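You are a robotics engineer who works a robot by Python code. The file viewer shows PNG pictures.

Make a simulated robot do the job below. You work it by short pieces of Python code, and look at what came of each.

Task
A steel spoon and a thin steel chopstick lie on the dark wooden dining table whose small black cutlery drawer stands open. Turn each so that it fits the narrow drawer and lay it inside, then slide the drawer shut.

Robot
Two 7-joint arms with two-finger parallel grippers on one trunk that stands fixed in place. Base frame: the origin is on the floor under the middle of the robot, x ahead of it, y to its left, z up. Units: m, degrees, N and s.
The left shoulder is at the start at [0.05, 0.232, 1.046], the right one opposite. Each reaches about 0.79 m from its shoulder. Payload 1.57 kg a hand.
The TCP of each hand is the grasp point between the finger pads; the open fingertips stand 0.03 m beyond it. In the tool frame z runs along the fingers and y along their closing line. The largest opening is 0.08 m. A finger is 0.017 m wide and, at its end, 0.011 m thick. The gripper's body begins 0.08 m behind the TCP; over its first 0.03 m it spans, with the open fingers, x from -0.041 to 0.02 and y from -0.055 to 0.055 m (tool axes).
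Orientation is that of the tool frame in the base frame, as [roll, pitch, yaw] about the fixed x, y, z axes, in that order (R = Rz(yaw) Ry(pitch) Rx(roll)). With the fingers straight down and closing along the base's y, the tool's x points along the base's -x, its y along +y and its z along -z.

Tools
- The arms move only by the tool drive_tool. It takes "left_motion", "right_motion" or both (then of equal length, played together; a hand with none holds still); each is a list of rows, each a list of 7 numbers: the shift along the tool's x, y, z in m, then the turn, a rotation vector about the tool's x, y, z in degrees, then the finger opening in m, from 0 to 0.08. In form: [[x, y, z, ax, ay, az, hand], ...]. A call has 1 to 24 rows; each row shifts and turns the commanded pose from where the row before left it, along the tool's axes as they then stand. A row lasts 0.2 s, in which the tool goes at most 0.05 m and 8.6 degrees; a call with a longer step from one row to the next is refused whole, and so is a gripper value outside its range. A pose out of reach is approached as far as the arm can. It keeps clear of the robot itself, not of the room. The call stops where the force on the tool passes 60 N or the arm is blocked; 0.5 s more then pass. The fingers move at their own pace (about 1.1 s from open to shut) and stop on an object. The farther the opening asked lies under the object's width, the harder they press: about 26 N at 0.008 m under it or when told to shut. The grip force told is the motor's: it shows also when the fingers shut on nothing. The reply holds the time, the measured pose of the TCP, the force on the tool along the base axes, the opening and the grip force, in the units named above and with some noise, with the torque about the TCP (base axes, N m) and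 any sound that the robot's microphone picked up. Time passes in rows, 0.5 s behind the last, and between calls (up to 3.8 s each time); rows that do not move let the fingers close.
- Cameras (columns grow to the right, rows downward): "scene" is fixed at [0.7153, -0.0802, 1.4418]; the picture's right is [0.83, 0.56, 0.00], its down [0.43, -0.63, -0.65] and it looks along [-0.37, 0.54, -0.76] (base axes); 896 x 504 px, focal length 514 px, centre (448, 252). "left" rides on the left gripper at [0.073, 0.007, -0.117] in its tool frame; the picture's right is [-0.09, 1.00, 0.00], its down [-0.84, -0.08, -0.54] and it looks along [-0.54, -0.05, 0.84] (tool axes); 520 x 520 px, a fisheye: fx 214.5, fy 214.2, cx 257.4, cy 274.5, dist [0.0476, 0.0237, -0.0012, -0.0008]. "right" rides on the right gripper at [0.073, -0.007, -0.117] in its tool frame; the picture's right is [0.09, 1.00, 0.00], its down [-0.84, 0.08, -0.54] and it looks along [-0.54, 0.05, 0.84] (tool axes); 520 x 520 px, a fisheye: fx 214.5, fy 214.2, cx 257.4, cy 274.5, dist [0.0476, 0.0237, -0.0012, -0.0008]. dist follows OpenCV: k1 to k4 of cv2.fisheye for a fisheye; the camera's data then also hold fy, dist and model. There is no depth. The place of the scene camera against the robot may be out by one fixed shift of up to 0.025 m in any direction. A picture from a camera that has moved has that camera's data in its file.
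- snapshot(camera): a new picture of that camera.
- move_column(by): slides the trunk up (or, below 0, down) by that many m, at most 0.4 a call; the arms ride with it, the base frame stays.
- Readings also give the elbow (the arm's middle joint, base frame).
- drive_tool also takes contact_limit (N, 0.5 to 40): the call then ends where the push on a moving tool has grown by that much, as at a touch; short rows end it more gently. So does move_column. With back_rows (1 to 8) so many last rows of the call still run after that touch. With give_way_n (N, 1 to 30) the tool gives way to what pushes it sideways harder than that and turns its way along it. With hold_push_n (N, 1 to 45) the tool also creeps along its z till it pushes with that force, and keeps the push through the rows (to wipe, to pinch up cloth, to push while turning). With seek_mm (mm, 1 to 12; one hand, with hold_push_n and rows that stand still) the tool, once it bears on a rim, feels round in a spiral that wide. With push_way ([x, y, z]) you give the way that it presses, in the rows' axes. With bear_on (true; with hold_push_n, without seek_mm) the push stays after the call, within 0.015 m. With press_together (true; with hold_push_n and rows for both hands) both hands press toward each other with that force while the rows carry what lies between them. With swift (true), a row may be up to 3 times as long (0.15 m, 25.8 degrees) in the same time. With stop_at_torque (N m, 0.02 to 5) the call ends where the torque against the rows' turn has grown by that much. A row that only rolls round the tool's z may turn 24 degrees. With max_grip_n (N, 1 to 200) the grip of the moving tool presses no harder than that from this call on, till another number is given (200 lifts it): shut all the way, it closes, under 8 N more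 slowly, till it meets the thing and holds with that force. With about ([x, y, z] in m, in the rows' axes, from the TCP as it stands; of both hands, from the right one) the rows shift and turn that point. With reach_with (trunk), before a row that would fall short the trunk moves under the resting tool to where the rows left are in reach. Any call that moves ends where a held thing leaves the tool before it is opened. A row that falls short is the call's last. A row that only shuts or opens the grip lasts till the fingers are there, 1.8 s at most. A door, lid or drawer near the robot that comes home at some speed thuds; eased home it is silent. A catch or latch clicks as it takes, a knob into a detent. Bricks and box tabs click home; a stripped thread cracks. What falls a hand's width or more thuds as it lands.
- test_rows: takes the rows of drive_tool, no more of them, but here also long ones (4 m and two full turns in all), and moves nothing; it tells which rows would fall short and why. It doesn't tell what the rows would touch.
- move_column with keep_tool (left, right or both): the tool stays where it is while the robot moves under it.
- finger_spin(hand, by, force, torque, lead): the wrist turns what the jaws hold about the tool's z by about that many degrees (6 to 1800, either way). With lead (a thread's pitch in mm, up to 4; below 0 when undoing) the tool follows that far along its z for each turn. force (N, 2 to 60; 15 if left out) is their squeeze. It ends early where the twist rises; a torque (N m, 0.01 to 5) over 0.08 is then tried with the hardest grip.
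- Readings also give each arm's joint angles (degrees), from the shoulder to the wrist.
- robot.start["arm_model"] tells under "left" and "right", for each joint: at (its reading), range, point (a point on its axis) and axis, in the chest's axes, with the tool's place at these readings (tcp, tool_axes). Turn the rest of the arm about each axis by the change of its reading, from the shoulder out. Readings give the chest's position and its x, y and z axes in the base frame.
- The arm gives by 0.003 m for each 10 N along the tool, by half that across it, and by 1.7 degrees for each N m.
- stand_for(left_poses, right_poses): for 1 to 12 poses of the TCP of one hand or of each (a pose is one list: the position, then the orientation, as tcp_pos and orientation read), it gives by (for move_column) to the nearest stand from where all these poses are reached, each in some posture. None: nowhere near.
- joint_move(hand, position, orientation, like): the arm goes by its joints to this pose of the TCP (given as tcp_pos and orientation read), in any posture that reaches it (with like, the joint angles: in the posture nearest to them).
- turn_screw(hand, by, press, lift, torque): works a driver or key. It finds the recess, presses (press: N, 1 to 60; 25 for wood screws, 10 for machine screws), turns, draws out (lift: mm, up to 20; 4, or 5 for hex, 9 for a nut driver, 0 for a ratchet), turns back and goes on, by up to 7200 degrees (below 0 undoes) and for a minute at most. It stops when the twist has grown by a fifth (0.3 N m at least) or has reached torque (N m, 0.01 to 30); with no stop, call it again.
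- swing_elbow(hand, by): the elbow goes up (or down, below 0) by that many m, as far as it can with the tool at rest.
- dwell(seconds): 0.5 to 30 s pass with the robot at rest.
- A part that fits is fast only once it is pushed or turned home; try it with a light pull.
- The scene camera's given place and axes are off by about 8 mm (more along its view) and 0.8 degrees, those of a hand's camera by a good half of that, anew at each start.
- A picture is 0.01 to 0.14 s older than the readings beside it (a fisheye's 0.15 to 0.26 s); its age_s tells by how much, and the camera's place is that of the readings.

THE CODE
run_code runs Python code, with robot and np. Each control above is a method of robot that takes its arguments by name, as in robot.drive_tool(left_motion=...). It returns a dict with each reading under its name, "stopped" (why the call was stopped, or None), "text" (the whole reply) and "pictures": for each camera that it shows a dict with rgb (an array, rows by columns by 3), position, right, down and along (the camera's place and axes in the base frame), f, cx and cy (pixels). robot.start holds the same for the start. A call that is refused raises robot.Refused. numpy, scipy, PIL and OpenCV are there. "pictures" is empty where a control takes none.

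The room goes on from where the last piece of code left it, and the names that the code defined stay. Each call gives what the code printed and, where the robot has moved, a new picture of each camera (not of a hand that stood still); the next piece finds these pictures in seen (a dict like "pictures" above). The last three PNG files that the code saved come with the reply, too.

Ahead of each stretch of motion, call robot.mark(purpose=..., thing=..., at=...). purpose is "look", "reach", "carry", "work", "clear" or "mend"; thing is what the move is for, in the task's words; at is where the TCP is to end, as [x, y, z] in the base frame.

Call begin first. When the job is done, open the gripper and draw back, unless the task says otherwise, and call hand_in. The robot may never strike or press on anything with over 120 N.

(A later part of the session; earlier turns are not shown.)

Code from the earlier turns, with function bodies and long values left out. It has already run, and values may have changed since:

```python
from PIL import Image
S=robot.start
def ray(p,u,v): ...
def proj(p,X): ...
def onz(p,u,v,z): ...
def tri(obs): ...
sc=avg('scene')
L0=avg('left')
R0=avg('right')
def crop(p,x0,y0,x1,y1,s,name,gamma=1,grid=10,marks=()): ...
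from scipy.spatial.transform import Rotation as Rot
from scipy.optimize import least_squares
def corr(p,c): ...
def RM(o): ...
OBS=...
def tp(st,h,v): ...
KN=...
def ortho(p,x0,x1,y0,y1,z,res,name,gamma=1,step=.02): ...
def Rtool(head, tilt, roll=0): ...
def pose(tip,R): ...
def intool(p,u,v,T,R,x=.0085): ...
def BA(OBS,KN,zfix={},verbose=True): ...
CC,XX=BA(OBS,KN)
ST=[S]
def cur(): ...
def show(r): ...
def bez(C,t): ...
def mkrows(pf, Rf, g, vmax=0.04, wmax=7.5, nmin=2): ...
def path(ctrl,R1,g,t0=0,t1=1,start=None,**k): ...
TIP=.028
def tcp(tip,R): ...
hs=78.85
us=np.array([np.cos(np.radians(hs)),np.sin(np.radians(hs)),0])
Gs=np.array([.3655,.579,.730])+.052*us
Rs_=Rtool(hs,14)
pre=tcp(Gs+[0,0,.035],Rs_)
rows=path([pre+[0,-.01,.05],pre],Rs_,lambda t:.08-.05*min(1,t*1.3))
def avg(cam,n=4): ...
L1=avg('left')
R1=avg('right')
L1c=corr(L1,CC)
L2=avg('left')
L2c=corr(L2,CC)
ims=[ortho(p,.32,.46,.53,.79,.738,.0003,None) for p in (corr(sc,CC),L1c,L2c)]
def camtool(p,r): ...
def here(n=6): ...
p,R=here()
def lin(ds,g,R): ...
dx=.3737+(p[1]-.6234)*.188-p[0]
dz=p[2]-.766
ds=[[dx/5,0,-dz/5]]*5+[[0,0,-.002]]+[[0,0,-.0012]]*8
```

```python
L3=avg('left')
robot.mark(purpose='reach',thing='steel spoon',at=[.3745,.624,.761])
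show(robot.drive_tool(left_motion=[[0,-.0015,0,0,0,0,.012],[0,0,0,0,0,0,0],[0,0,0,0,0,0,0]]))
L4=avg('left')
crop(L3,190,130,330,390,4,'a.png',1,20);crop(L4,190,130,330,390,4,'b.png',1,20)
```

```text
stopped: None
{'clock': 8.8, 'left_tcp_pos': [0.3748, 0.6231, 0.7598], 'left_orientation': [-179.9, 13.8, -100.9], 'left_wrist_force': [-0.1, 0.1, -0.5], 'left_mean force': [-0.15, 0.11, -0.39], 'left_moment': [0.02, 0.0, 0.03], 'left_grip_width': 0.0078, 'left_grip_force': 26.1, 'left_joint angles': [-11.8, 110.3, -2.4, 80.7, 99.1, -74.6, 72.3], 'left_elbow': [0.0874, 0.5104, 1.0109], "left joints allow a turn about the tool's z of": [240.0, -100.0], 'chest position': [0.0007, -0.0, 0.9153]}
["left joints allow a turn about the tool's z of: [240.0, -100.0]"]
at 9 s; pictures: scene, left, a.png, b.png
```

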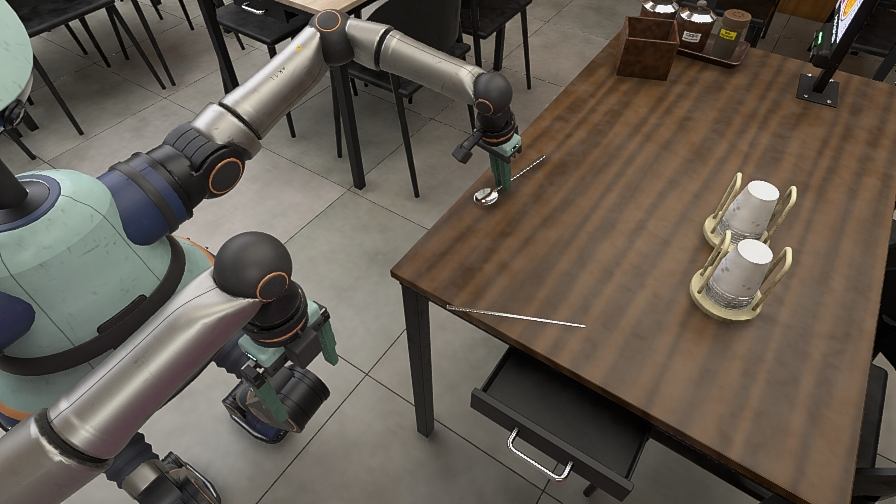

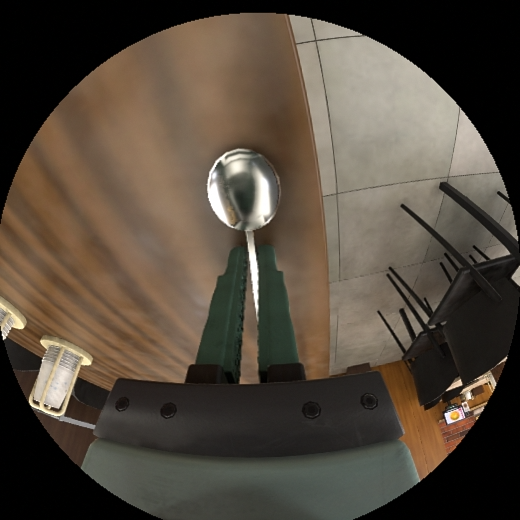

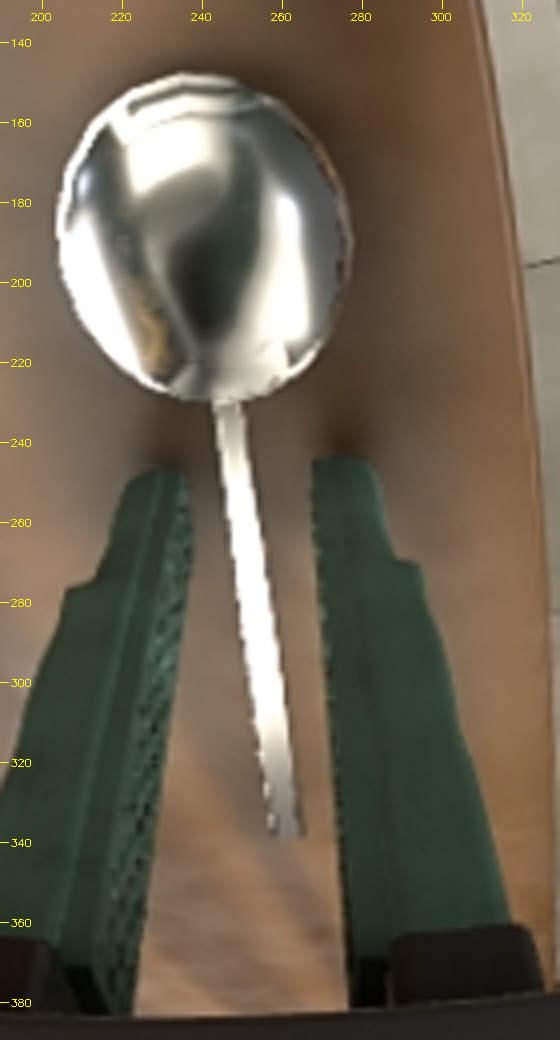

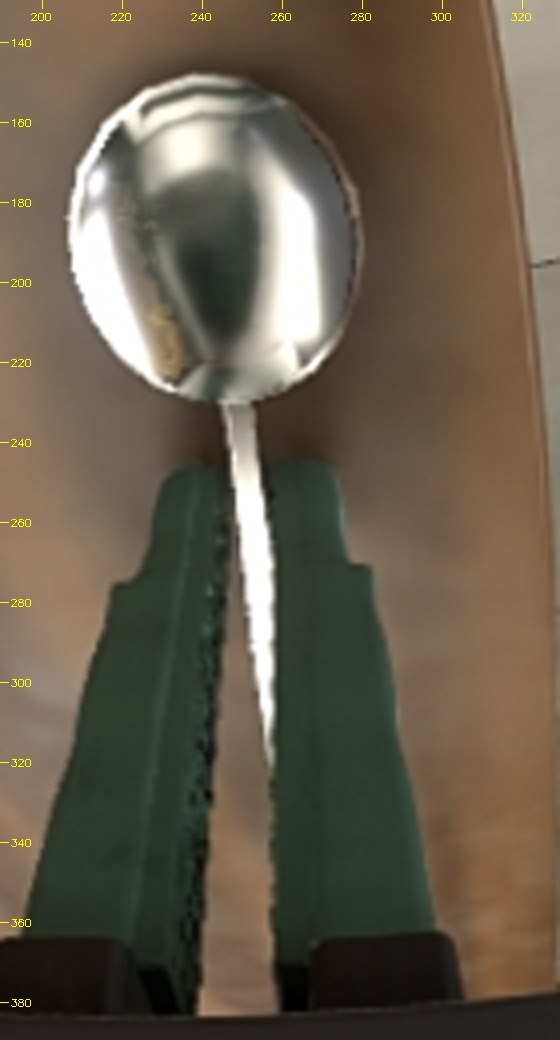

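```python
p,R=cur()
goal=np.array([.642,.293,.778])
rows=path([p+[0,0,.07],p+[.04,-.05,.07],goal+[-.02,.02,.06],goal],Rtool(0,14),0.,t0=.08,t1=1,vmax=.042,wmax=8)
t=robot.test_rows(left_motion=rows)['text'];print(len(rows),t)
if t.startswith('every'):
    robot.mark(purpose='carry',thing='steel spoon',at=goal.tolist())
    show(robot.drive_tool(left_motion=rows))
    L5=avg('left');L5c=corr(L5,CC)
    crop(L5c,140,100,400,390,4,'a.png',.5,20)
```

```text
16 left hand would fall short: row 14, 15, 16 (row 14: joint 1, 2 at its end (1 is at the shoulder); short by 0.008 m and 1.0 degrees; another posture of the arm reaches the last pose; with reach_with the robot looks for a place from which the rows are in reach)
at 9 s; pictures: scene
```

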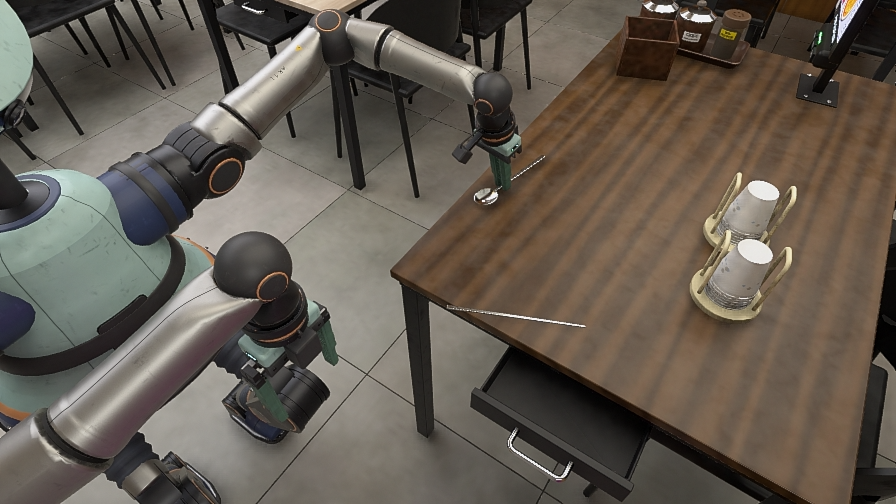

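```python
AM=S['arm_model']['left']
def FK(q,chest=None):
    chest=np.array(chest if chest is not None else ST[-1]['chest position'])
    Rr=np.eye(3);t=np.zeros(3);pts_=[]
    for i in range(7):
        a=np.array(AM['axis'][i]);a/=np.linalg.norm(a);pt=np.array(AM['point'][i])
        pts_.append(Rr@pt+t+chest)
        Ri=Rot.from_rotvec(a*np.radians(q[i]-AM['at'][i])).as_matrix()
        t=t+Rr@(pt-Ri@pt);Rr=Rr@Ri
    return Rr@np.array(AM['tcp'])+t+chest,Rr@np.array(AM['tool_axes']).T,pts_
lo,hi=np.array(AM['range']).T
def IK(p,R,q0,ez=None):
    def res(q):
        a,b,c=FK(q)
        r=np.r_[(a-p)*1000,Rot.from_matrix(b.T@R).as_rotvec(degrees=True)*3,(q-q0)*.003]
        if ez is not None: r=np.r_[r,(c[3][2]-ez)*200]
        return r
    s=least_squares(res,np.clip(q0,lo+.1,hi-.1),bounds=(lo,hi));return s.x,np.linalg.norm(s.fun[:6])
q=np.array(ST[-1]['left_joint angles']);print(FK(q)[0],FK(q)[2][3])
p,R=cur()
for dz in (0,.04):
    qq=q.copy()
    for ez in np.arange(1.01,.82,-.02):
        qq,e=IK(p+[0,0,dz],R,qq,ez);print(dz,round(ez,2),qq.round(0),FK(qq)[2][3],round(e,1))
for z in (.82,.778,.675):
  for ez in (.92,.97,1.02):
    qq,e=IK(np.array([.642,.293,z]),Rtool(0,14),np.array([90,25,-80,45,90,-80,0.]),ez);print(z,ez,qq.round(0),FK(qq)[2][3],round(e,1))
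```

```text
[0.3756 0.6233 0.7613] [0.091  0.5086 1.0105]
0 1.01 [-12. 110.  -3.  81.  99. -75.  73.] [0.0907 0.5088 1.01  ] 0.0
0 0.99 [-12. 106.   3.  81.  93. -79.  73.] [0.0865 0.5154 0.99  ] 0.0
0 0.97 [-14. 101.  10.  81.  88. -84.  73.] [0.0844 0.5202 0.97  ] 0.0
0 0.95 [-21.  97.  23.  81.  83. -88.  73.] [0.0841 0.5233 0.95  ] 0.0
0 0.93 [-50.  94.  57.  81.  78. -92.  72.] [0.0855 0.5248 0.93  ] 0.0
0 0.91 [-66.  93.  74.  81.  77. -94.  72.] [0.0856 0.525  0.9247] 0.4
0 0.89 [-66.  93.  74.  81.  77. -93.  72.] [0.0848 0.5251 0.9244] 0.9
0 0.87 [-66.  93.  74.  82.  77. -93.  72.] [0.084  0.5252 0.9241] 1.4
0 0.85 [-66.  93.  74.  82.  77. -93.  72.] [0.0832 0.5253 0.9237] 1.9
0 0.83 [-66.  93.  74.  82.  77. -93.  72.] [0.0824 0.5254 0.9234] 2.4
0.04 1.01 [ -9. 109.   3.  79.  97. -83.  71.] [0.0867 0.5093 1.01  ] 0.0
0.04 0.99 [-11. 105.  11.  79.  92. -87.  71.] [0.0856 0.5155 0.99  ] 0.0
0.04 0.97 [-17. 101.  21.  79.  86. -92.  71.] [0.0864 0.5199 0.97  ] 0.0
0.04 0.95 [-31.  97.  41.  79.  81. -96.  71.] [0.0891 0.5227 0.95  ] 0.0
0.04 0.93 [ -66.   95.   81.   79.   76. -100.   70.] [0.0933 0.5237 0.9308] 0.0
0.04 0.91 [ -66.   95.   81.   79.   76. -100.   70.] [0.0925 0.5239 0.9305] 0.5
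0.04 0.89 [ -66.   95.   81.   79.   76. -100.   70.] [0.0917 0.524  0.9302] 1.0
0.04 0.87 [ -66.   94.   81.   80.   76. -100.   70.] [0.091  0.5241 0.9298] 1.5
0.04 0.85 [ -66.   94.   81.   80.   76. -100.   70.] [0.0902 0.5242 0.9295] 2.1
0.04 0.83 [ -66.   94.   81.   80.   76. -100.   70.] [0.0894 0.5244 0.9292] 2.6
0.82 0.92 [  88.   23.  -51.   42.   56. -100.   11.] [0.328  0.3329 0.92  ] 0.0
0.82 0.97 [102.  27. -91.  42.  90. -87.  15.] [0.3162 0.3488 0.97  ] 0.0
0.82 1.02 [ 115.   23. -130.   42.  125.  -75.   11.] [0.3082 0.3314 1.02  ] 0.0
0.778 0.92 [ 90.  28. -71.  47.  72. -90.  16.] [0.3192 0.3546 0.92  ] 0.0
0.778 0.97 [ 103.   29. -105.   47.  100.  -78.   17.] [0.3129 0.3562 0.97  ] 0.0
0.778 1.02 [ 115.   21. -143.   47.  135.  -66.   10.] [0.3101 0.3263 1.02  ] 0.0
0.675 0.92 [  92.   29. -105.   48.   96.  -68.   19.] [0.3166 0.3601 0.92  ] 0.0
0.675 0.97 [ 105.   22. -141.   48.  130.  -55.   13.] [0.3232 0.3314 0.97  ] 0.0
0.675 1.02 [ 107.   21. -147.   50.  135.  -52.   12.] [0.3228 0.3267 0.9797] 2.3
at 9 s; pictures: none, as the robot has not moved
```

```python
p,R=cur()
endT=R.T@(np.array([.399,.759,.733])-p);bowlT=R.T@(np.array([.3605,.554,.733])-p)
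qa,e=IK(p+[0,0,.08],R,q,1.03);print(qa)
for ez in (.95,.99):
    qb,e=IK(np.array([.642,.293,.83]),Rtool(0,14),np.array([90,25,-80,45,90,-80,0.]),ez);print(qb,e)
    for t in np.linspace(0,1,11):
        a,b,c=FK(qa*(1-t)+qb*t);print(round(t,1),a.round(3),(a+b@endT).round(3),(a+b@bowlT).round(3),c[3].round(3))
```

```text
[ -8.9648 113.5575   4.8481  75.8222 100.9314 -85.9235  68.357 ]
[ 95.9258  25.5056 -71.114   41.0626  73.577  -94.429   13.7128] 0.00021103903748692543
0.0 [0.375 0.623 0.84 ] [0.399 0.759 0.813] [0.36  0.554 0.813] [0.089 0.501 1.03 ]
0.1 [0.349 0.651 0.804] [0.372 0.784 0.765] [0.337 0.58  0.784] [0.069 0.517 0.99 ]
0.2 [0.342 0.657 0.757] [0.369 0.785 0.704] [0.328 0.584 0.744] [0.064 0.525 0.946]
0.3 [0.354 0.642 0.709] [0.392 0.761 0.645] [0.336 0.569 0.704] [0.076 0.526 0.903]
0.4 [0.386 0.609 0.671] [0.438 0.717 0.598] [0.359 0.539 0.67 ] [0.103 0.519 0.868]
0.5 [0.43  0.563 0.648] [0.501 0.657 0.572] [0.392 0.498 0.651] [0.141 0.504 0.845]
0.6 [0.481 0.508 0.646] [0.572 0.586 0.572] [0.432 0.452 0.648] [0.185 0.483 0.836]
0.7 [0.533 0.451 0.665] [0.641 0.51  0.598] [0.472 0.405 0.662] [0.231 0.455 0.844]
0.8 [0.579 0.394 0.703] [0.702 0.434 0.648] [0.511 0.362 0.693] [0.272 0.421 0.867]
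0.9 [0.616 0.341 0.759] [0.749 0.361 0.718] [0.545 0.325 0.74 ] [0.304 0.383 0.904]
1.0 [0.642 0.293 0.83 ] [0.78  0.295 0.804] [0.572 0.294 0.803] [0.322 0.342 0.95 ]
[ 106.8017   26.0213 -102.8365   41.0575  100.4386  -84.3173   14.2359] 0.00011325654323140069
0.0 [0.375 0.623 0.84 ] [0.399 0.759 0.813] [0.36  0.554 0.813] [0.089 0.501 1.03 ]
0.1 [0.346 0.647 0.793] [0.367 0.779 0.749] [0.335 0.575 0.776] [0.067 0.517 0.989]
0.2 [0.339 0.645 0.737] [0.364 0.769 0.675] [0.326 0.571 0.73 ] [0.063 0.526 0.945]
0.3 [0.355 0.619 0.684] [0.391 0.731 0.607] [0.337 0.546 0.686] [0.077 0.526 0.902]
0.4 [0.39  0.575 0.644] [0.442 0.673 0.558] [0.362 0.506 0.653] [0.106 0.518 0.869]
0.5 [0.436 0.52  0.624] [0.508 0.602 0.535] [0.396 0.457 0.635] [0.147 0.503 0.849]
0.6 [0.486 0.462 0.626] [0.577 0.527 0.541] [0.434 0.408 0.636] [0.193 0.481 0.846]
0.7 [0.535 0.406 0.649] [0.643 0.454 0.573] [0.472 0.363 0.653] [0.238 0.453 0.862]
0.8 [0.578 0.358 0.691] [0.7   0.389 0.63 ] [0.509 0.329 0.685] [0.277 0.421 0.893]
0.9 [0.615 0.32  0.752] [0.747 0.336 0.707] [0.542 0.306 0.735] [0.303 0.384 0.938]
1.0 [0.642 0.293 0.83 ] [0.78  0.295 0.804] [0.572 0.294 0.803] [0.314 0.344 0.99 ]
at 9 s; pictures: none, as the robot has not moved
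```

```python
def longrows(W,g=0.,start=None):
    a,Ra=start or cur();rows=[]
    for b,Rb in W:
        b=np.array(b);rows.append([float(x) for x in np.r_[Ra.T@(b-a),Rot.from_matrix(Ra.T@Rb).as_rotvec(degrees=True),g]]);a,Ra=b,Rb
    return rows
import time
t0=time.time()
for via,h in [((.40,.45,.79),50),((.38,.38,.79),40),((.38,.38,.79),0),((.36,.45,.79),0),((.40,.30,.79),20),((.34,.30,.79),0),((.45,.29,.78),0),((.32,.42,.79),0),((.30,.50,.79),0),((.55,.55,.79),40),((.40,.25,.75),0),((.35,.25,.70),0)]:
    rows=longrows([(p+[0,0,.03],R),(via,Rtool(h,14)),(goal,Rtool(0,14)),(goal-[0,0,.1],Rtool(0,14))])
    print(via,h,robot.test_rows(left_motion=rows)['text'][:170])
print(time.time()-t0)
```

```text
(0.4, 0.45, 0.79) 50 left hand would fall short: row 3, 4 (row 3: joint 1, 2 at its end (1 is at the shoulder); short by 0.031 m and 5.0 degrees; another posture of the arm reaches the last p
(0.38, 0.38, 0.79) 40 left hand would fall short: row 3, 4 (row 3: joint 1, 2 at its end (1 is at the shoulder); short by 0.03 m and 4.0 degrees; another posture of the arm reaches the last po
(0.38, 0.38, 0.79) 0 left hand would fall short: row 3, 4 (row 3: joint 1, 2 at its end (1 is at the shoulder); short by 0.03 m and 0.0 degrees; another posture of the arm reaches the last po
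(0.36, 0.45, 0.79) 0 every row is in reach
(0.4, 0.3, 0.79) 20 left hand would fall short: row 3, 4 (row 3: joint 1, 2 at its end (1 is at the shoulder); short by 0.03 m and 2.0 degrees; another posture of the arm reaches the last po
(0.34, 0.3, 0.79) 0 left hand would fall short: row 3, 4 (row 3: joint 1, 2 at its end (1 is at the shoulder); short by 0.031 m and 0.0 degrees; another posture of the arm reaches the last p
(0.45, 0.29, 0.78) 0 left hand would fall short: row 3, 4 (row 3: joint 1, 2 at its end (1 is at the shoulder); short by 0.03 m and 0.0 degrees; another posture of the arm reaches the last po
(0.32, 0.42, 0.79) 0 every row is in reach
(0.3, 0.5, 0.79) 0 every row is in reach
(0.55, 0.55, 0.79) 40 left hand would fall short: row 3, 4 (row 3: joint 1, 2 at its end (1 is at the shoulder); short by 0.056 m and 8.0 degrees; another posture of the arm reaches the last p
(0.4, 0.25, 0.75) 0 left hand would fall short: row 3, 4 (row 3: joint 1, 2 at its end (1 is at the shoulder); short by 0.034 m and 0.0 degrees; another posture of the arm reaches the last p
(0.35, 0.25, 0.7) 0 every row is in reach
10.860141038894653
at 9 s; pictures: scene
```

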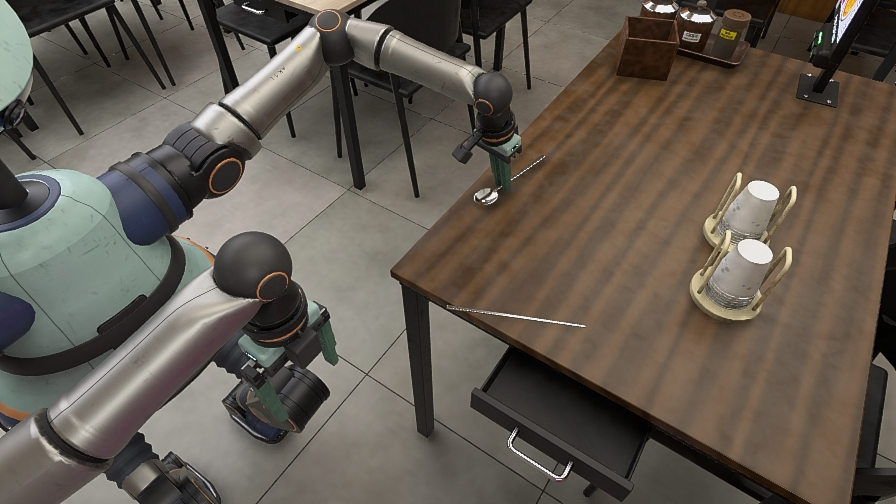

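```python
def path(ctrl,R1,g,t0=0,t1=1,start=None,**k):
    p0,Ra=start or cur()
    w=Rot.from_matrix(Ra.T@R1).as_rotvec()
    def Rf(t):
        u=np.clip((t-t0)/(t1-t0),0,1)
        if t0>0 or t1<1: u=u*u*(3-2*u)
        return Ra@Rot.from_rotvec(w*u).as_matrix()
    return mkrows(lambda t:bez([p0]+list(ctrl),t),Rf,g,**k)
def trace(rows,start=None):
    a,Ra=start or cur();out=[]
    for r in rows:
        a=a+Ra@r[:3];Ra=Ra@Rot.from_rotvec(r[3:6],degrees=True).as_matrix();out.append(np.r_[a,Rot.from_matrix(Ra).as_euler('xyz',degrees=True)])
    return np.array(out)
cand={}
for xm in (.32,.29,.26,.23):
  for z in (.80,.815):
    rows=path([p+[0,0,.06],(.35,.56,z),(xm,.46,z),(xm+.07,.38,z),goal+[-.07,.005,.03],goal],Rtool(0,14),0.,t0=.02,t1=.58,vmax=.045,wmax=8.3)
    cand[xm,z]=rows
    print(xm,z,len(rows),trace(rows)[:,0].min(),robot.test_rows(left_motion=rows)['text'][:150])
print(trace(cand[.26,.80]).round(3))
```

```text
0.32 0.8 19 0.35948157829628635 left hand would fall short: row 18, 19 (row 18: joint 1, 2 at its end (1 is at the shoulder); short by 0.02 m and 0.0 degrees; another posture of the 
0.32 0.815 19 0.3594802062761853 left hand would fall short: row 18, 19 (row 18: joint 1, 2 at its end (1 is at the shoulder); short by 0.02 m and 0.0 degrees; another posture of the 
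0.29 0.8 20 0.34954670487287565 every row is in reach
0.29 0.815 20 0.3495481904004999 left hand would fall short: row 19, 20 (row 19: joint 1, 2 at its end (1 is at the shoulder); short by 0.02 m and 0.0 degrees; another posture of the 
0.26 0.8 20 0.33747776557128717 every row is in reach
0.26 0.815 20 0.33747733732889795 every row is in reach
0.23 0.8 20 0.32423543674584027 every row is in reach
0.23 0.815 20 0.3242383214295957 every row is in reach
[[   0.374    0.622    0.772 -179.9     13.801 -101.196]
 [   0.37     0.612    0.788 -179.897   13.817 -106.523]
 [   0.363    0.599    0.795 -179.895   13.841 -114.571]
 [   0.357    0.586    0.798 -179.897   13.866 -122.63 ]
 [   0.351    0.572    0.8   -179.902   13.89  -130.689]
 [   0.346    0.558    0.801 -179.911   13.913 -138.746]
 [   0.342    0.542    0.802 -179.923   13.934 -146.798]
 [   0.339    0.525    0.802 -179.938   13.954 -154.84 ]
 [   0.337    0.506    0.802 -179.955   13.972 -162.856]
 [   0.34     0.483    0.802 -179.975   13.986 -170.783]
 [   0.351    0.452    0.801 -179.994   13.997 -177.966]
 [   0.376    0.417    0.801 -180.      14.    -180.   ]
 [   0.408    0.387    0.8   -180.      14.    -180.   ]
 [   0.445    0.363    0.8   -180.      14.    -180.   ]
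 [   0.483    0.343    0.798 -180.      14.    -180.   ]
 [   0.524    0.326    0.796 -180.      14.    -180.   ]
 [   0.565    0.311    0.793 -180.      14.    -180.   ]
 [   0.607    0.299    0.787 -180.      14.    -180.   ]
 [   0.633    0.294    0.781 -180.      14.    -180.   ]
 [   0.642    0.293    0.778 -180.      14.    -180.   ]]
at 9 s; pictures: scene
```

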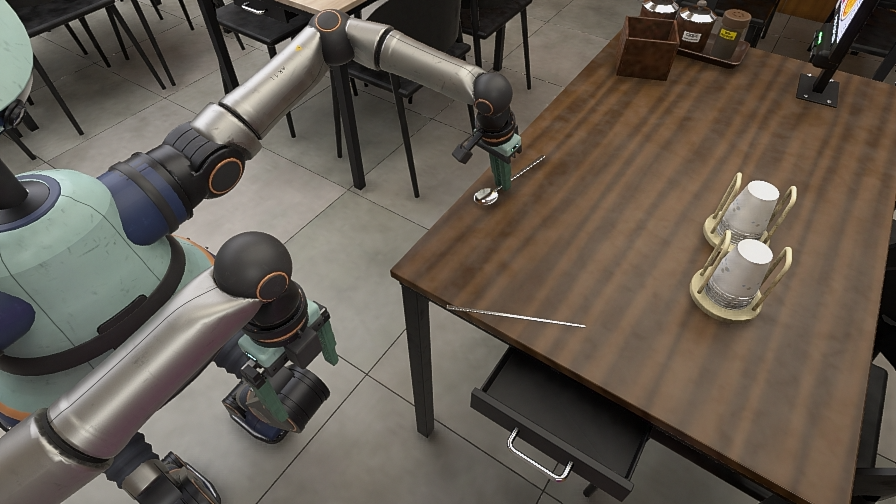

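```python
robot.mark(purpose='carry',thing='steel spoon',at=goal.tolist())
show(robot.drive_tool(left_motion=cand[.23,.815]))
L5=avg('left');L5c=corr(L5,CC);sc5=avg('scene',3)
crop(L5c,140,100,400,390,4,'a.png',.5,20)
crop(sc5,430,250,700,504,4,'b.png',.6,20)
```

```text
stopped: None
{'clock': 14.2, 'left_tcp_pos': [0.6403, 0.2924, 0.7785], 'left_orientation': [179.7, 13.9, 179.7], 'left_wrist_force': [1.1, 0.4, 0.2], 'left_moment': [0.01, 0.0, 0.01], 'left_grip_width': 0.0078, 'left_grip_force': 25.9, 'left_joint angles': [85.1, 26.3, -58.3, 46.9, 61.8, -94.5, 14.5], 'left_elbow': [0.3216, 0.3463, 0.9027], "left joints allow a turn about the tool's z of": [190.0, -160.0], 'chest position': [0.0007, -0.0, 0.9154]}
["left joints allow a turn about the tool's z of: [190.0, -160.0]"]
at 14 s; pictures: scene, left, a.png, b.png
```

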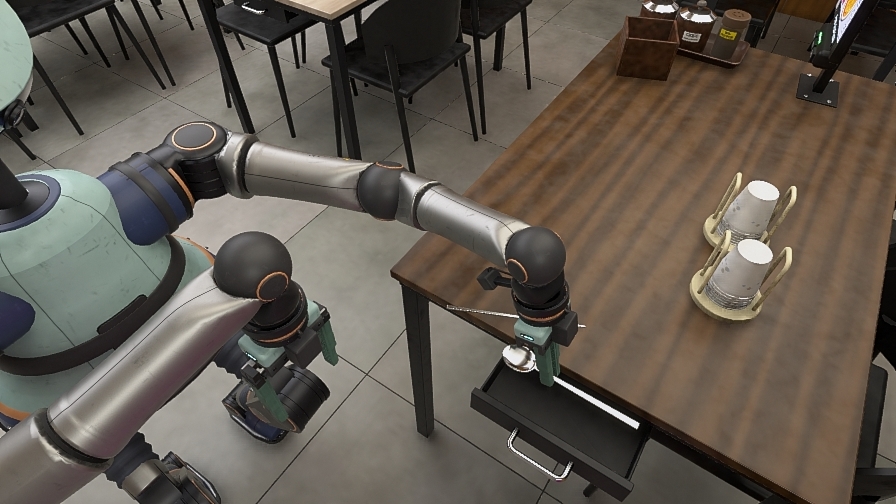

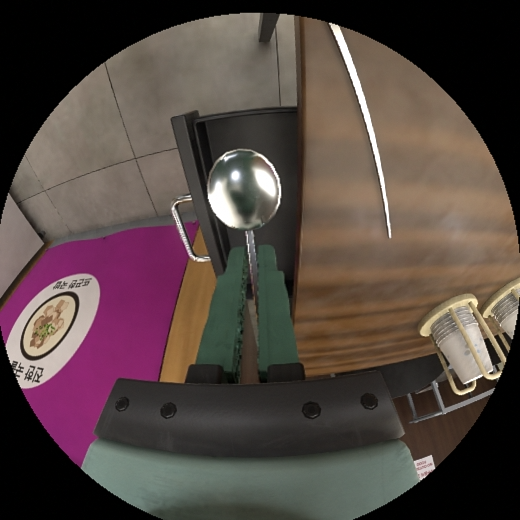

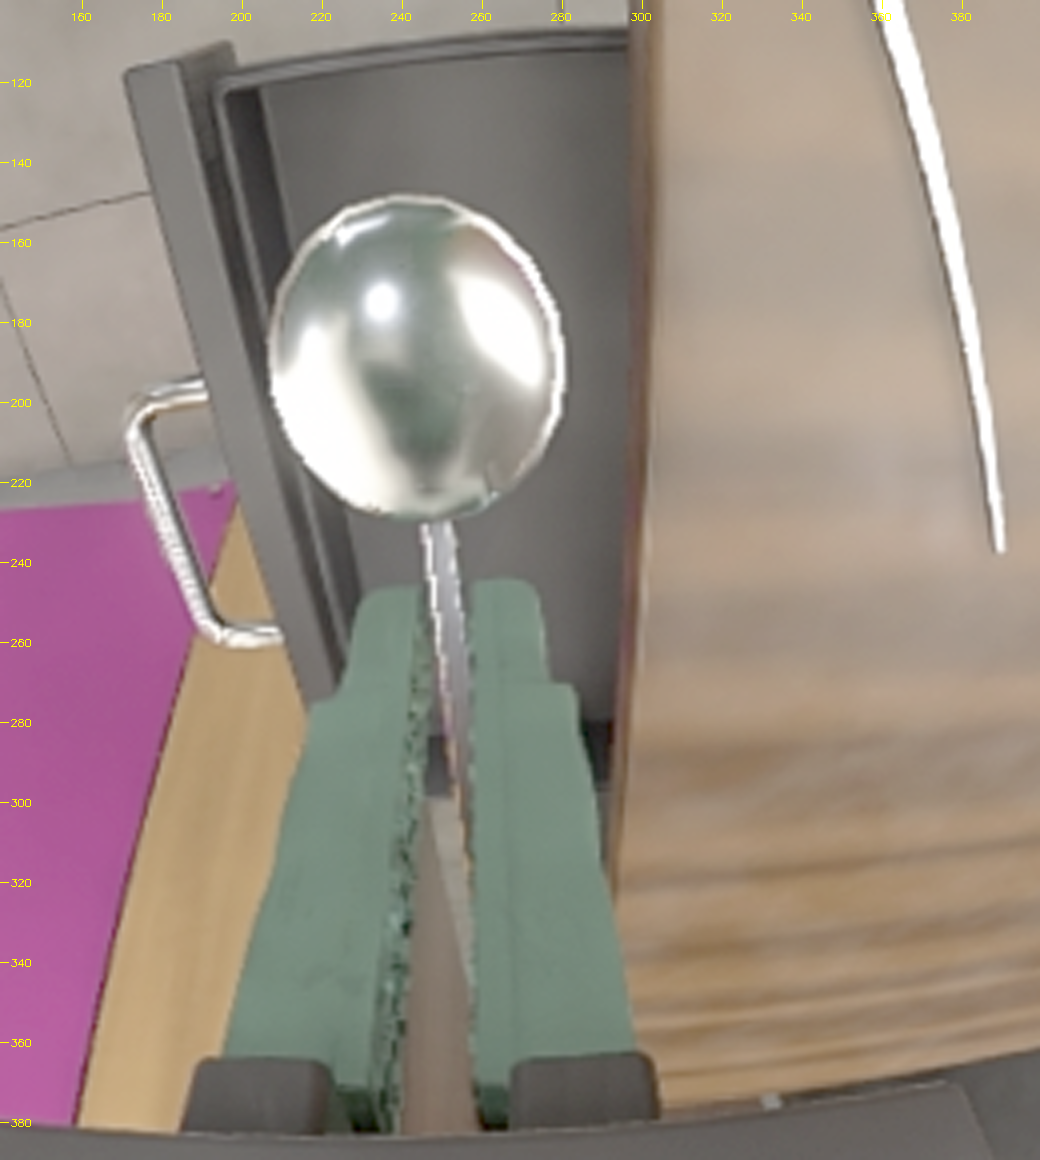

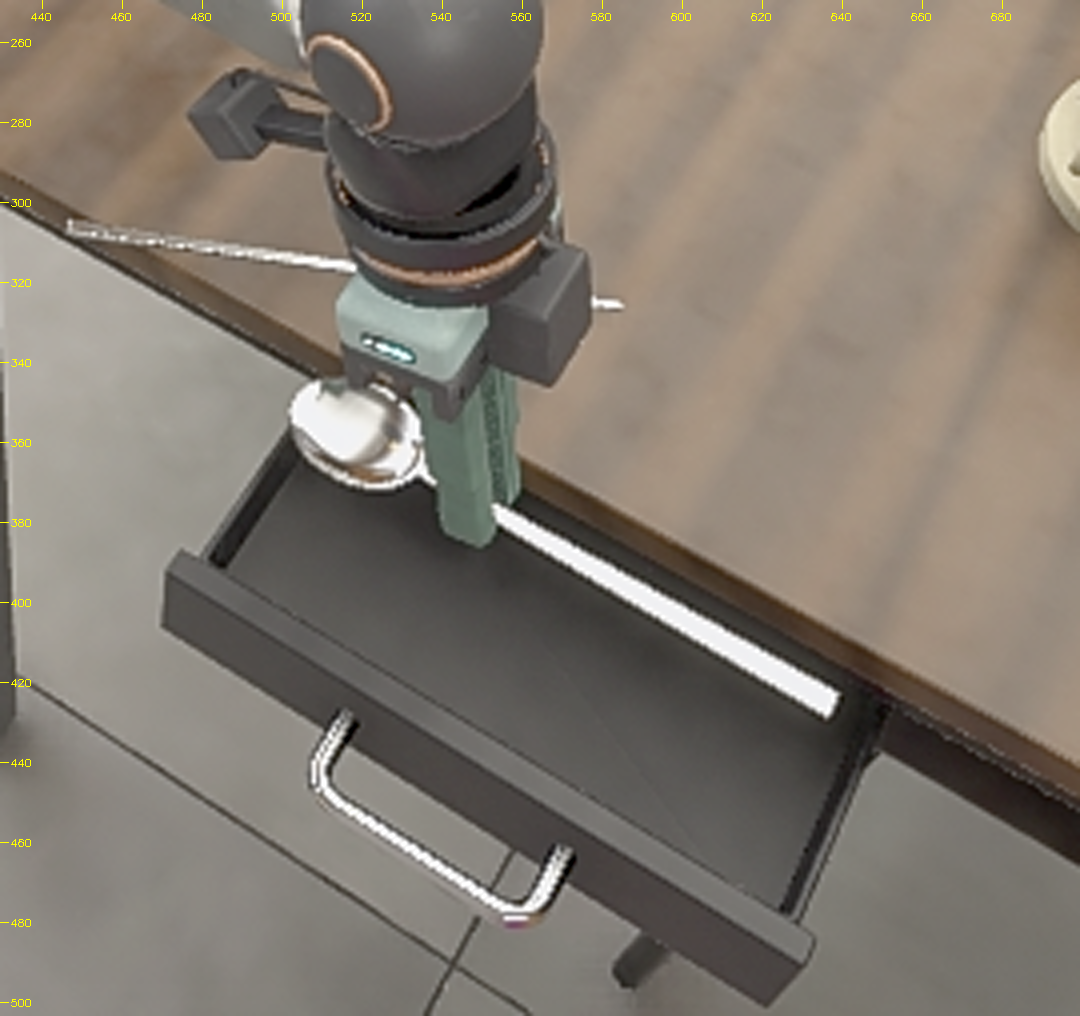

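```python
OBS['pan_nf']=[(sc,471,392.3),(L5,170.3,117.7)]
OBS['pan_nb']=[(sc,475,386.5),(L5,184,114.3)]
OBS['chop_tip']=OBS['chop_tip'][:3]+[(L5,389.5,237.3),(L1,250.5,370.5)]
OBS['corner']=OBS['corner'][:3]+[(L1,153,203.7)]
OBS['spoon_bowl']=OBS['spoon_bowl'][:3]+[(L1,365.1,223.7),(L2,244,172.5)]
OBS['spoon_end']=OBS['spoon_end'][:3]+[(L1,461.6,246),(L2,262.6,317.8)]
CC,XX=BA(OBS,KN,{'corner':.730})
scc,Lc,Rc,L5c,L1c=[corr(p,CC) for p in (sc,L0,R0,L5,L1)]
for z in (.670,.675,.68):
    print(z,'near wall inner top',onz(L5c,196,122.3,z),onz(L5c,250,113.7,z),onz(L5c,295,111.3,z),'sc',onz(scc,481.7,388.7,z),onz(scc,509.5,346.5,z))
    print(z,'far wall top',onz(L5c,250,298.5,z),onz(scc,628,479,z))
for z in (.635,.64,.645):
    print(z,'floor front',onz(L5c,204.5,121,z),onz(L5c,212.5,160,z),onz(L5c,229,245,z),onz(Lc,208,337.3,z),'far',onz(L5c,288,279.3,z),onz(L5c,249,283.3,z),onz(scc,624,475.5,z),'near',onz(scc,486.3,391,z))
print('edge',[onz(L5c,*uv,.73) for uv in [(304.5,110),(303.5,200),(297,280)]],[onz(L5c,*uv,.71) for uv in [(296.5,110),(297,200),(292.5,280)]])
print('spoon',onz(scc,638,425.5,.752),onz(L5c,241,148,.757),onz(L5c,280.5,190,.757),onz(L5c,207,190,.757))
crop(L5c,300,10,420,250,4,'a.png',1,20)
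ortho(L5c,.41,.69,.30,.43,.732,.0003,'b.png');
```

```text
[[ 0.0022  0.0055  0.0064  0.0027  0.0049  0.0005]
 [ 0.0039 -0.0018  0.0038 -0.0019  0.0038 -0.0098]
 [ 0.0025  0.0042 -0.0073 -0.0064 -0.0054 -0.0058]]
[[ 0.0089  0.04    0.024 ]
 [ 0.0073  0.0552 -0.0098]
 [ 0.0104  0.055  -0.0713]
 [-0.0055  0.0398  0.0239]
 [ 0.0078  0.0421 -0.0718]]
corner [0.3218 0.3301 0.7304] [(-0.3, 0.3), (0.2, 0.2), (-0.3, 0.5), (0.4, -0.5)]
chop_thick [0.4462 0.3228 0.7315] [(-0.1, 0.4), (0.6, 0.1)]
chop_tip [0.6516 0.4133 0.7361] [(-0.1, -0.3), (-0.4, -0.4), (-0.2, 0.4), (-0.1, 0.0), (0.4, 0.0)]
spoon_end [0.4005 0.7615 0.7356] [(0.0, -0.5), (0.0, -0.8), (0.1, 0.0), (-0.0, -0.1), (-0.5, -0.1)]
spoon_bowl [0.3653 0.5784 0.738 ] [(-0.0, 0.2), (-0.0, 0.1), (-0.5, -0.3), (-0.0, 0.5), (0.2, 0.2)]
pan_ff [0.8087 0.2373 0.6855] [(-0.1, -0.0), (-0.3, 0.3), (0.3, -0.1)]
pan_fb [0.8092 0.2477 0.6848] [(-0.1, 0.0), (-0.1, 0.4), (0.2, -0.2)]
pan_fbot [0.8091 0.2379 0.6332] [(0.0, -0.0), (-0.0, -0.0)]
post_far [0.7249 0.2372 0.6615] [(0.2, -0.3), (-0.8, -0.2)]
h_far [0.7208 0.2052 0.6641] [(-0.1, 0.1), (0.3, 0.3), (0.1, -0.1)]
h_near [0.638  0.2062 0.6641] [(-0.2, 0.3), (0.8, 0.2)]
J1 [ 0.1012  0.398  -0.0002] [(0.1, -0.1), (-0.0, -0.3), (-0.1, 0.3)]
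J2 [0.0993 0.9968 0.0001] [(-0.1, 0.1), (0.1, -0.1)]
J3 [ 0.7     0.3981 -0.0002] [(-0.0, -0.1), (-0.2, 0.2)]
J4 [ 0.7037 -0.2028  0.0001] [(-0.1, -0.2), (0.2, 0.1)]
pan_nf [0.5512 0.2365 0.6863] [(0.4, 0.1), (-0.1, -0.2)]
pan_nb [0.551  0.2481 0.6862] [(0.3, 0.1), (-0.1, -0.1)]
0.67 near wall inner top [0.5608 0.2524 0.67  ] [0.56   0.2992 0.67  ] [0.5602 0.3372 0.67  ] sc [0.5577 0.2578 0.67  ] [0.5565 0.3495 0.67  ]
0.67 far wall top [0.8109 0.2728 0.67  ] [0.802 0.257 0.67 ]
0.675 near wall inner top [0.5604 0.2536 0.675 ] [0.5596 0.2993 0.675 ] [0.5598 0.3364 0.675 ] sc [0.5588 0.2556 0.675 ] [0.5576 0.3467 0.675 ]
0.675 far wall top [0.8043 0.2735 0.675 ] [0.8014 0.2548 0.675 ]
0.68 near wall inner top [0.5599 0.2549 0.68  ] [0.5591 0.2994 0.68  ] [0.5593 0.3355 0.68  ] sc [0.5598 0.2534 0.68  ] [0.5586 0.3439 0.68  ]
0.68 far wall top [0.7976 0.2742 0.68  ] [0.8009 0.2526 0.68  ]
0.635 floor front [0.5643 0.2526 0.635 ] [0.6073 0.2532 0.635 ] [0.7292 0.2517 0.635 ] [0.811  0.2478 0.635 ] far [0.8117 0.3366 0.635 ] [0.8146 0.2707 0.635 ] [0.7991 0.2738 0.635 ] near [0.5589 0.2741 0.635 ]
0.64 floor front [0.5638 0.2537 0.64  ] [0.606  0.2542 0.64  ] [0.7253 0.2528 0.64  ] [0.8052 0.2501 0.64  ] far [0.806  0.3359 0.64  ] [0.8089 0.2714 0.64  ] [0.7986 0.2716 0.64  ] near [0.5599 0.2718 0.64  ]
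0.645 floor front [0.5634 0.2547 0.645 ] [0.6046 0.2553 0.645 ] [0.7213 0.2538 0.645 ] [0.7994 0.2523 0.645 ] far [0.8004 0.3351 0.645 ] [0.8031 0.272  0.645 ] [0.7981 0.2694 0.645 ] near [0.5609 0.2696 0.645 ]
edge [array([0.5541, 0.3326, 0.73  ]), array([0.6171, 0.3333, 0.73  ]), array([0.7059, 0.3321, 0.73  ])] [array([0.5558, 0.3313, 0.71  ]), array([0.6274, 0.3321, 0.71  ]), array([0.7283, 0.331 , 0.71  ])]
spoon [0.7785 0.2948 0.752 ] [0.5693 0.2942 0.757 ] [0.5955 0.3137 0.757 ] [0.5909 0.2718 0.757 ]
at 14 s; pictures: a.png, b.png
```

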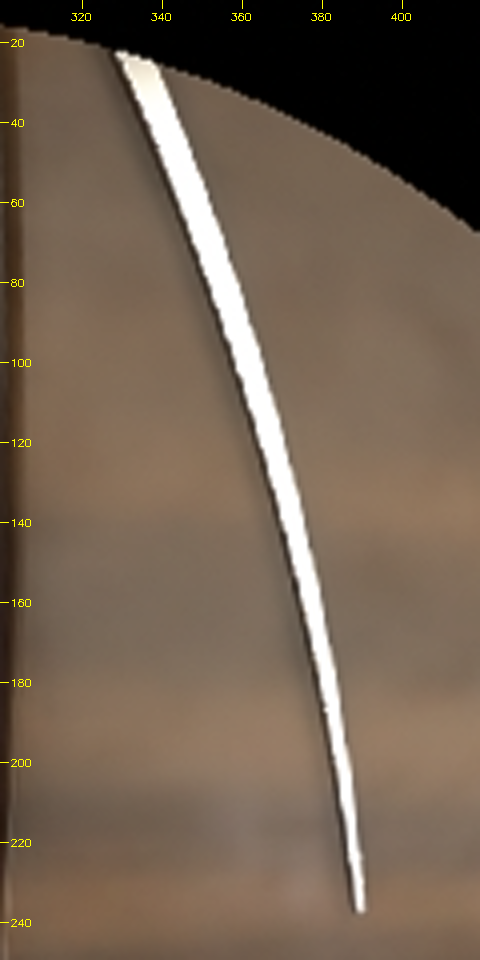

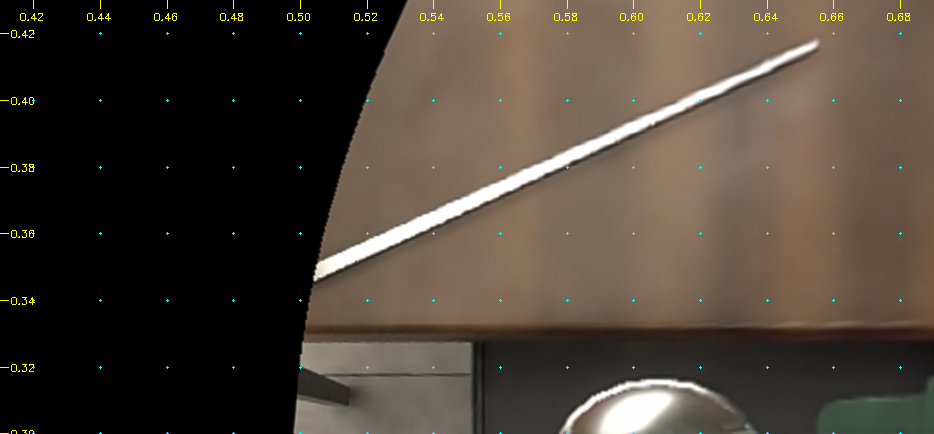

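```python
Rp=Rtool(0,14,4)
g1=np.array([.642,.306,.686])
rows=path([(.641,.293,.73),(.642,.304,.72),g1],Rp,0.,vmax=.018)
rows2=lin([[0,0,-.002]]*2+[[0,0,-.0012]]*11,0.,Rp)
t=robot.test_rows(left_motion=rows+rows2)['text'];print(len(rows),t)
if t.startswith('every'):
    robot.mark(purpose='carry',thing='steel spoon',at=[.642,.306,.677])
    show(robot.drive_tool(left_motion=rows))
    if not ST[-1]['stopped'] and np.linalg.norm(ST[-1]['left_wrist_force'])<3:
        show(robot.drive_tool(left_motion=rows2,contact_limit=3))
    L6=avg('left',2);sc6=avg('scene',2)
    crop(L6,120,80,400,390,3,'a.png',.5,20)
    crop(sc6,430,280,700,504,4,'b.png',.6,20)
```

```text
8 every row is in reach
stopped: None
{'clock': 16.1, 'left_tcp_pos': [0.6439, 0.305, 0.6848], 'left_orientation': [176.3, 14.0, 179.4], 'left_wrist_force': [-0.3, 0.0, -0.3], 'left_moment': [-0.05, 0.03, -0.01], 'left_grip_width': 0.0078, 'left_grip_force': 25.8, 'left_joint angles': [75.5, 27.1, -59.8, 48.0, 57.3, -85.5, 15.2], 'left_elbow': [0.3148, 0.3504, 0.856], "left joints allow a turn about the tool's z of": [190.0, -160.0], 'chest position': [0.0007, -0.0, 0.9154]}
["left joints allow a turn about the tool's z of: [190.0, -160.0]"]
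stopped: stopped in row 13 (left hand): the force on the tool changed by as much as was asked; the commanded pose now lies on the row's line, as far along as the tool got
{'clock': 19.3, 'left_tcp_pos': [0.6427, 0.3065, 0.6713], 'left_orientation': [176.3, 14.0, 179.4], 'left_wrist_force': [0.4, -0.8, 0.3], 'left_moment': [0.0, 0.02, -0.03], 'left_grip_width': 0.0078, 'left_grip_force': 26.2, 'left_joint angles': [74.1, 26.9, -59.7, 47.5, 56.9, -84.0, 15.1], 'left_elbow': [0.3123, 0.352, 0.8492], "left joints allow a turn about the tool's z of": [190.0, -180.0], 'chest position': [0.0007, -0.0, 0.9154]}
["left joints allow a turn about the tool's z of: [190.0, -180.0]", "stopped in row 13 (left hand): the force on the tool changed by as much as was asked; the commanded pose now lies on the row's line, as far along as the tool got"]
at 19 s; pictures: scene, left, a.png, b.png
```

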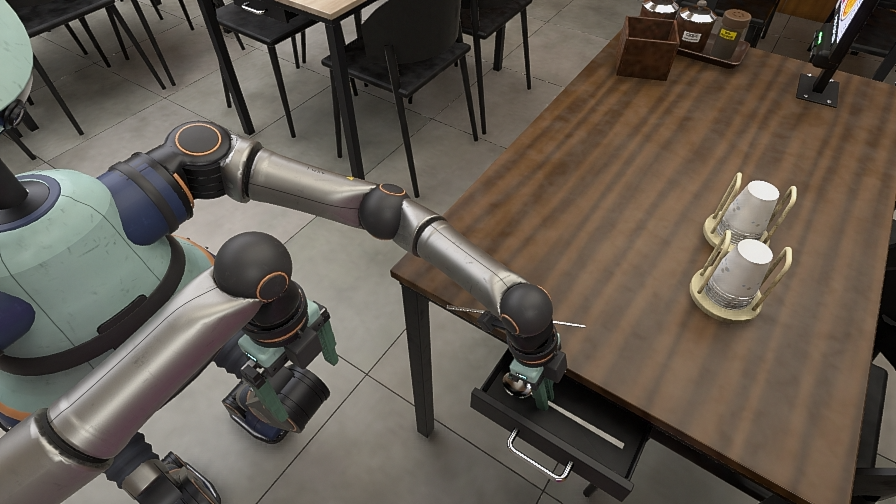

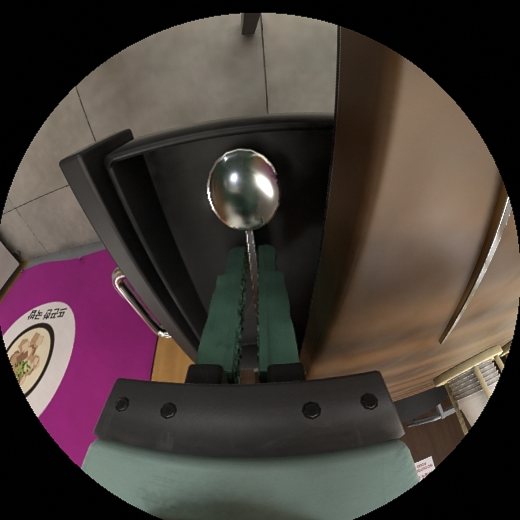

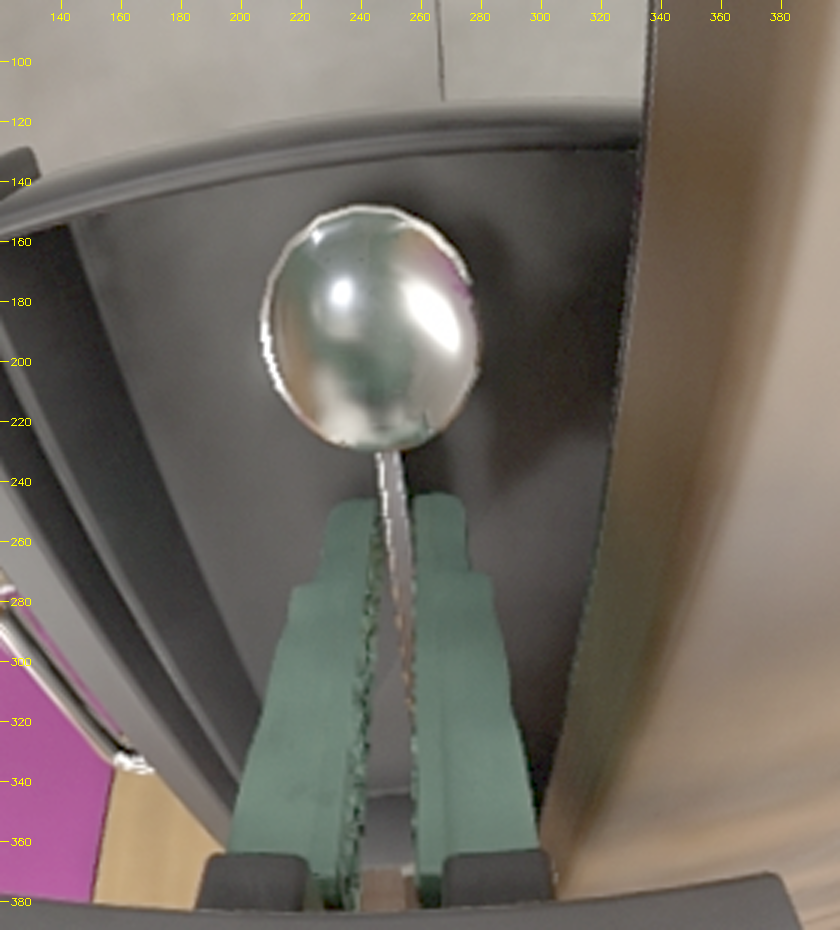

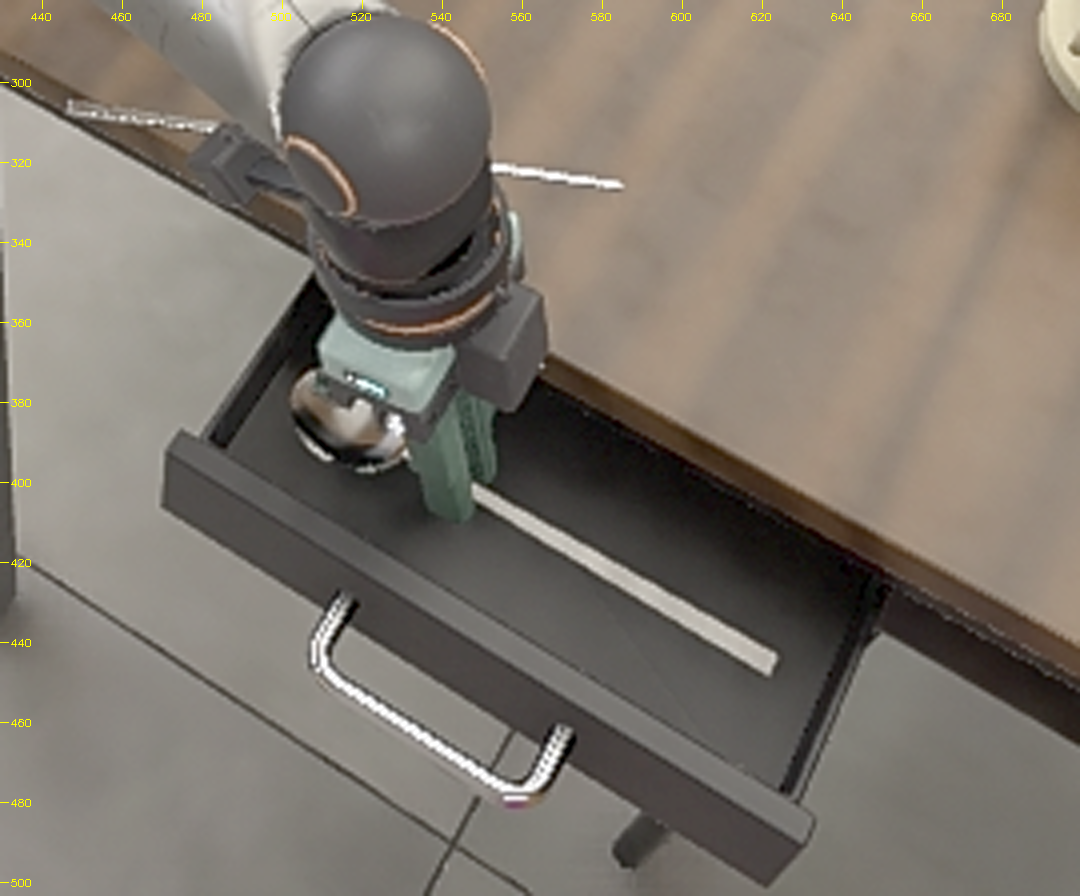

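```python
L6c=corr(L6,CC)
print(tri([(L6c,442,341),(L5c,389.5,237.3),(scc,585.3,325.8)]))
hc=24.;uc=np.array([np.cos(np.radians(hc)),np.sin(np.radians(hc)),0])
Gc=np.array([.4458,.323,.730])+.071*uc
Rc_=Rtool(hc,10)
TIP=.03
prec=tcp(Gc+[0,0,.022],Rc_)
p,R=cur()
up=np.array([.640,.297,.785])
r1=[[0,0,0,0,0,0,.017]]
r2=path([p+[0,-.001,.04],up+[0,0,-.03],up+[0,0,.04],up+[-.01,0,.05],prec+[.02,-.005,.03],prec],Rc_,lambda t:.017 if t<.6 else .022,t0=.3,t1=.95,vmax=.03)
print(trace(r2).round(3))
t=robot.test_rows(left_motion=r1+r2)['text'];print(len(r2),t)
if t.startswith('every'):
    robot.mark(purpose='clear',thing='steel spoon',at=p.tolist())
    show(robot.drive_tool(left_motion=r1))
    if not ST[-1]['stopped'] and ST[-1]['left_grip_width']>.014:
        robot.mark(purpose='reach',thing='steel chopstick',at=prec.tolist())
        show(robot.drive_tool(left_motion=r2))
    L7=avg('left');sc7=avg('scene',2);L7c=corr(L7,CC)
    crop(L7c,190,110,330,390,4,'a.png',1,20,[Gc,XX['chop_thick'],XX['chop_tip']])
    crop(sc7,430,240,700,504,4,'b.png',.6,20)
    ortho(L7c,.41,.69,.30,.43,.733,.0003,'c.png');print(prec)
```

```text
(array([0.6517, 0.4146, 0.7347]), [0.0011, 0.0009, 0.0006])
[[   0.643    0.306    0.68   176.3     14.     179.4  ]
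 [   0.642    0.305    0.7    176.3     14.     179.4  ]
 [   0.641    0.303    0.728  176.3     14.     179.4  ]
 [   0.639    0.301    0.756  176.314   13.99   179.479]
 [   0.632    0.301    0.783  176.791   13.642 -177.868]
 [   0.618    0.306    0.804  177.722   12.853 -172.387]
 [   0.597    0.313    0.813  178.638   11.904 -166.472]
 [   0.573    0.323    0.813  179.318   11.047 -161.575]
 [   0.548    0.334    0.807  179.75    10.41  -158.14 ]
 [   0.524    0.343    0.796  179.975   10.043 -156.221]
 [   0.51     0.348    0.786 -180.      10.    -156.   ]
 [   0.506    0.35     0.782 -180.      10.    -156.   ]]
12 every row is in reach
stopped: None
{'clock': 19.8, 'left_tcp_pos': [0.6426, 0.3066, 0.6716], 'left_orientation': [176.3, 14.0, 179.5], 'left_wrist_force': [-0.2, 0.6, 0.5], 'left_mean force': [0.29, 0.54, 0.46], 'left_moment': [-0.03, 0.04, -0.05], 'left_grip_width': 0.0167, 'left_grip_force': 0.1, 'left_joint angles': [74.1, 26.9, -59.7, 47.5, 56.9, -84.0, 15.0], 'left_elbow': [0.3123, 0.352, 0.8492], "left joints allow a turn about the tool's z of": [190.0, -180.0], 'chest position': [0.0007, -0.0, 0.9154]}
["left joints allow a turn about the tool's z of: [190.0, -180.0]"]
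stopped: None
{'clock': 22.7, 'left_tcp_pos': [0.5048, 0.3496, 0.7815], 'left_orientation': [179.6, 10.3, -156.3], 'left_wrist_force': [0.1, 0.7, 0.3], 'left_moment': [0.01, -0.02, 0.0], 'left_grip_width': 0.0218, 'left_grip_force': 0.0, 'left_joint angles': [80.2, 54.5, -62.0, 89.7, 74.9, -104.2, 53.8], 'left_elbow': [0.2361, 0.4654, 0.895], "left joints allow a turn about the tool's z of": [220.0, -120.0], 'chest position': [0.0005, 0.0007, 0.9154]}
["left joints allow a turn about the tool's z of: [220.0, -120.0]"]
[0.5059 0.3498 0.7815]
at 23 s; pictures: scene, left, a.png, b.png, c.png
```

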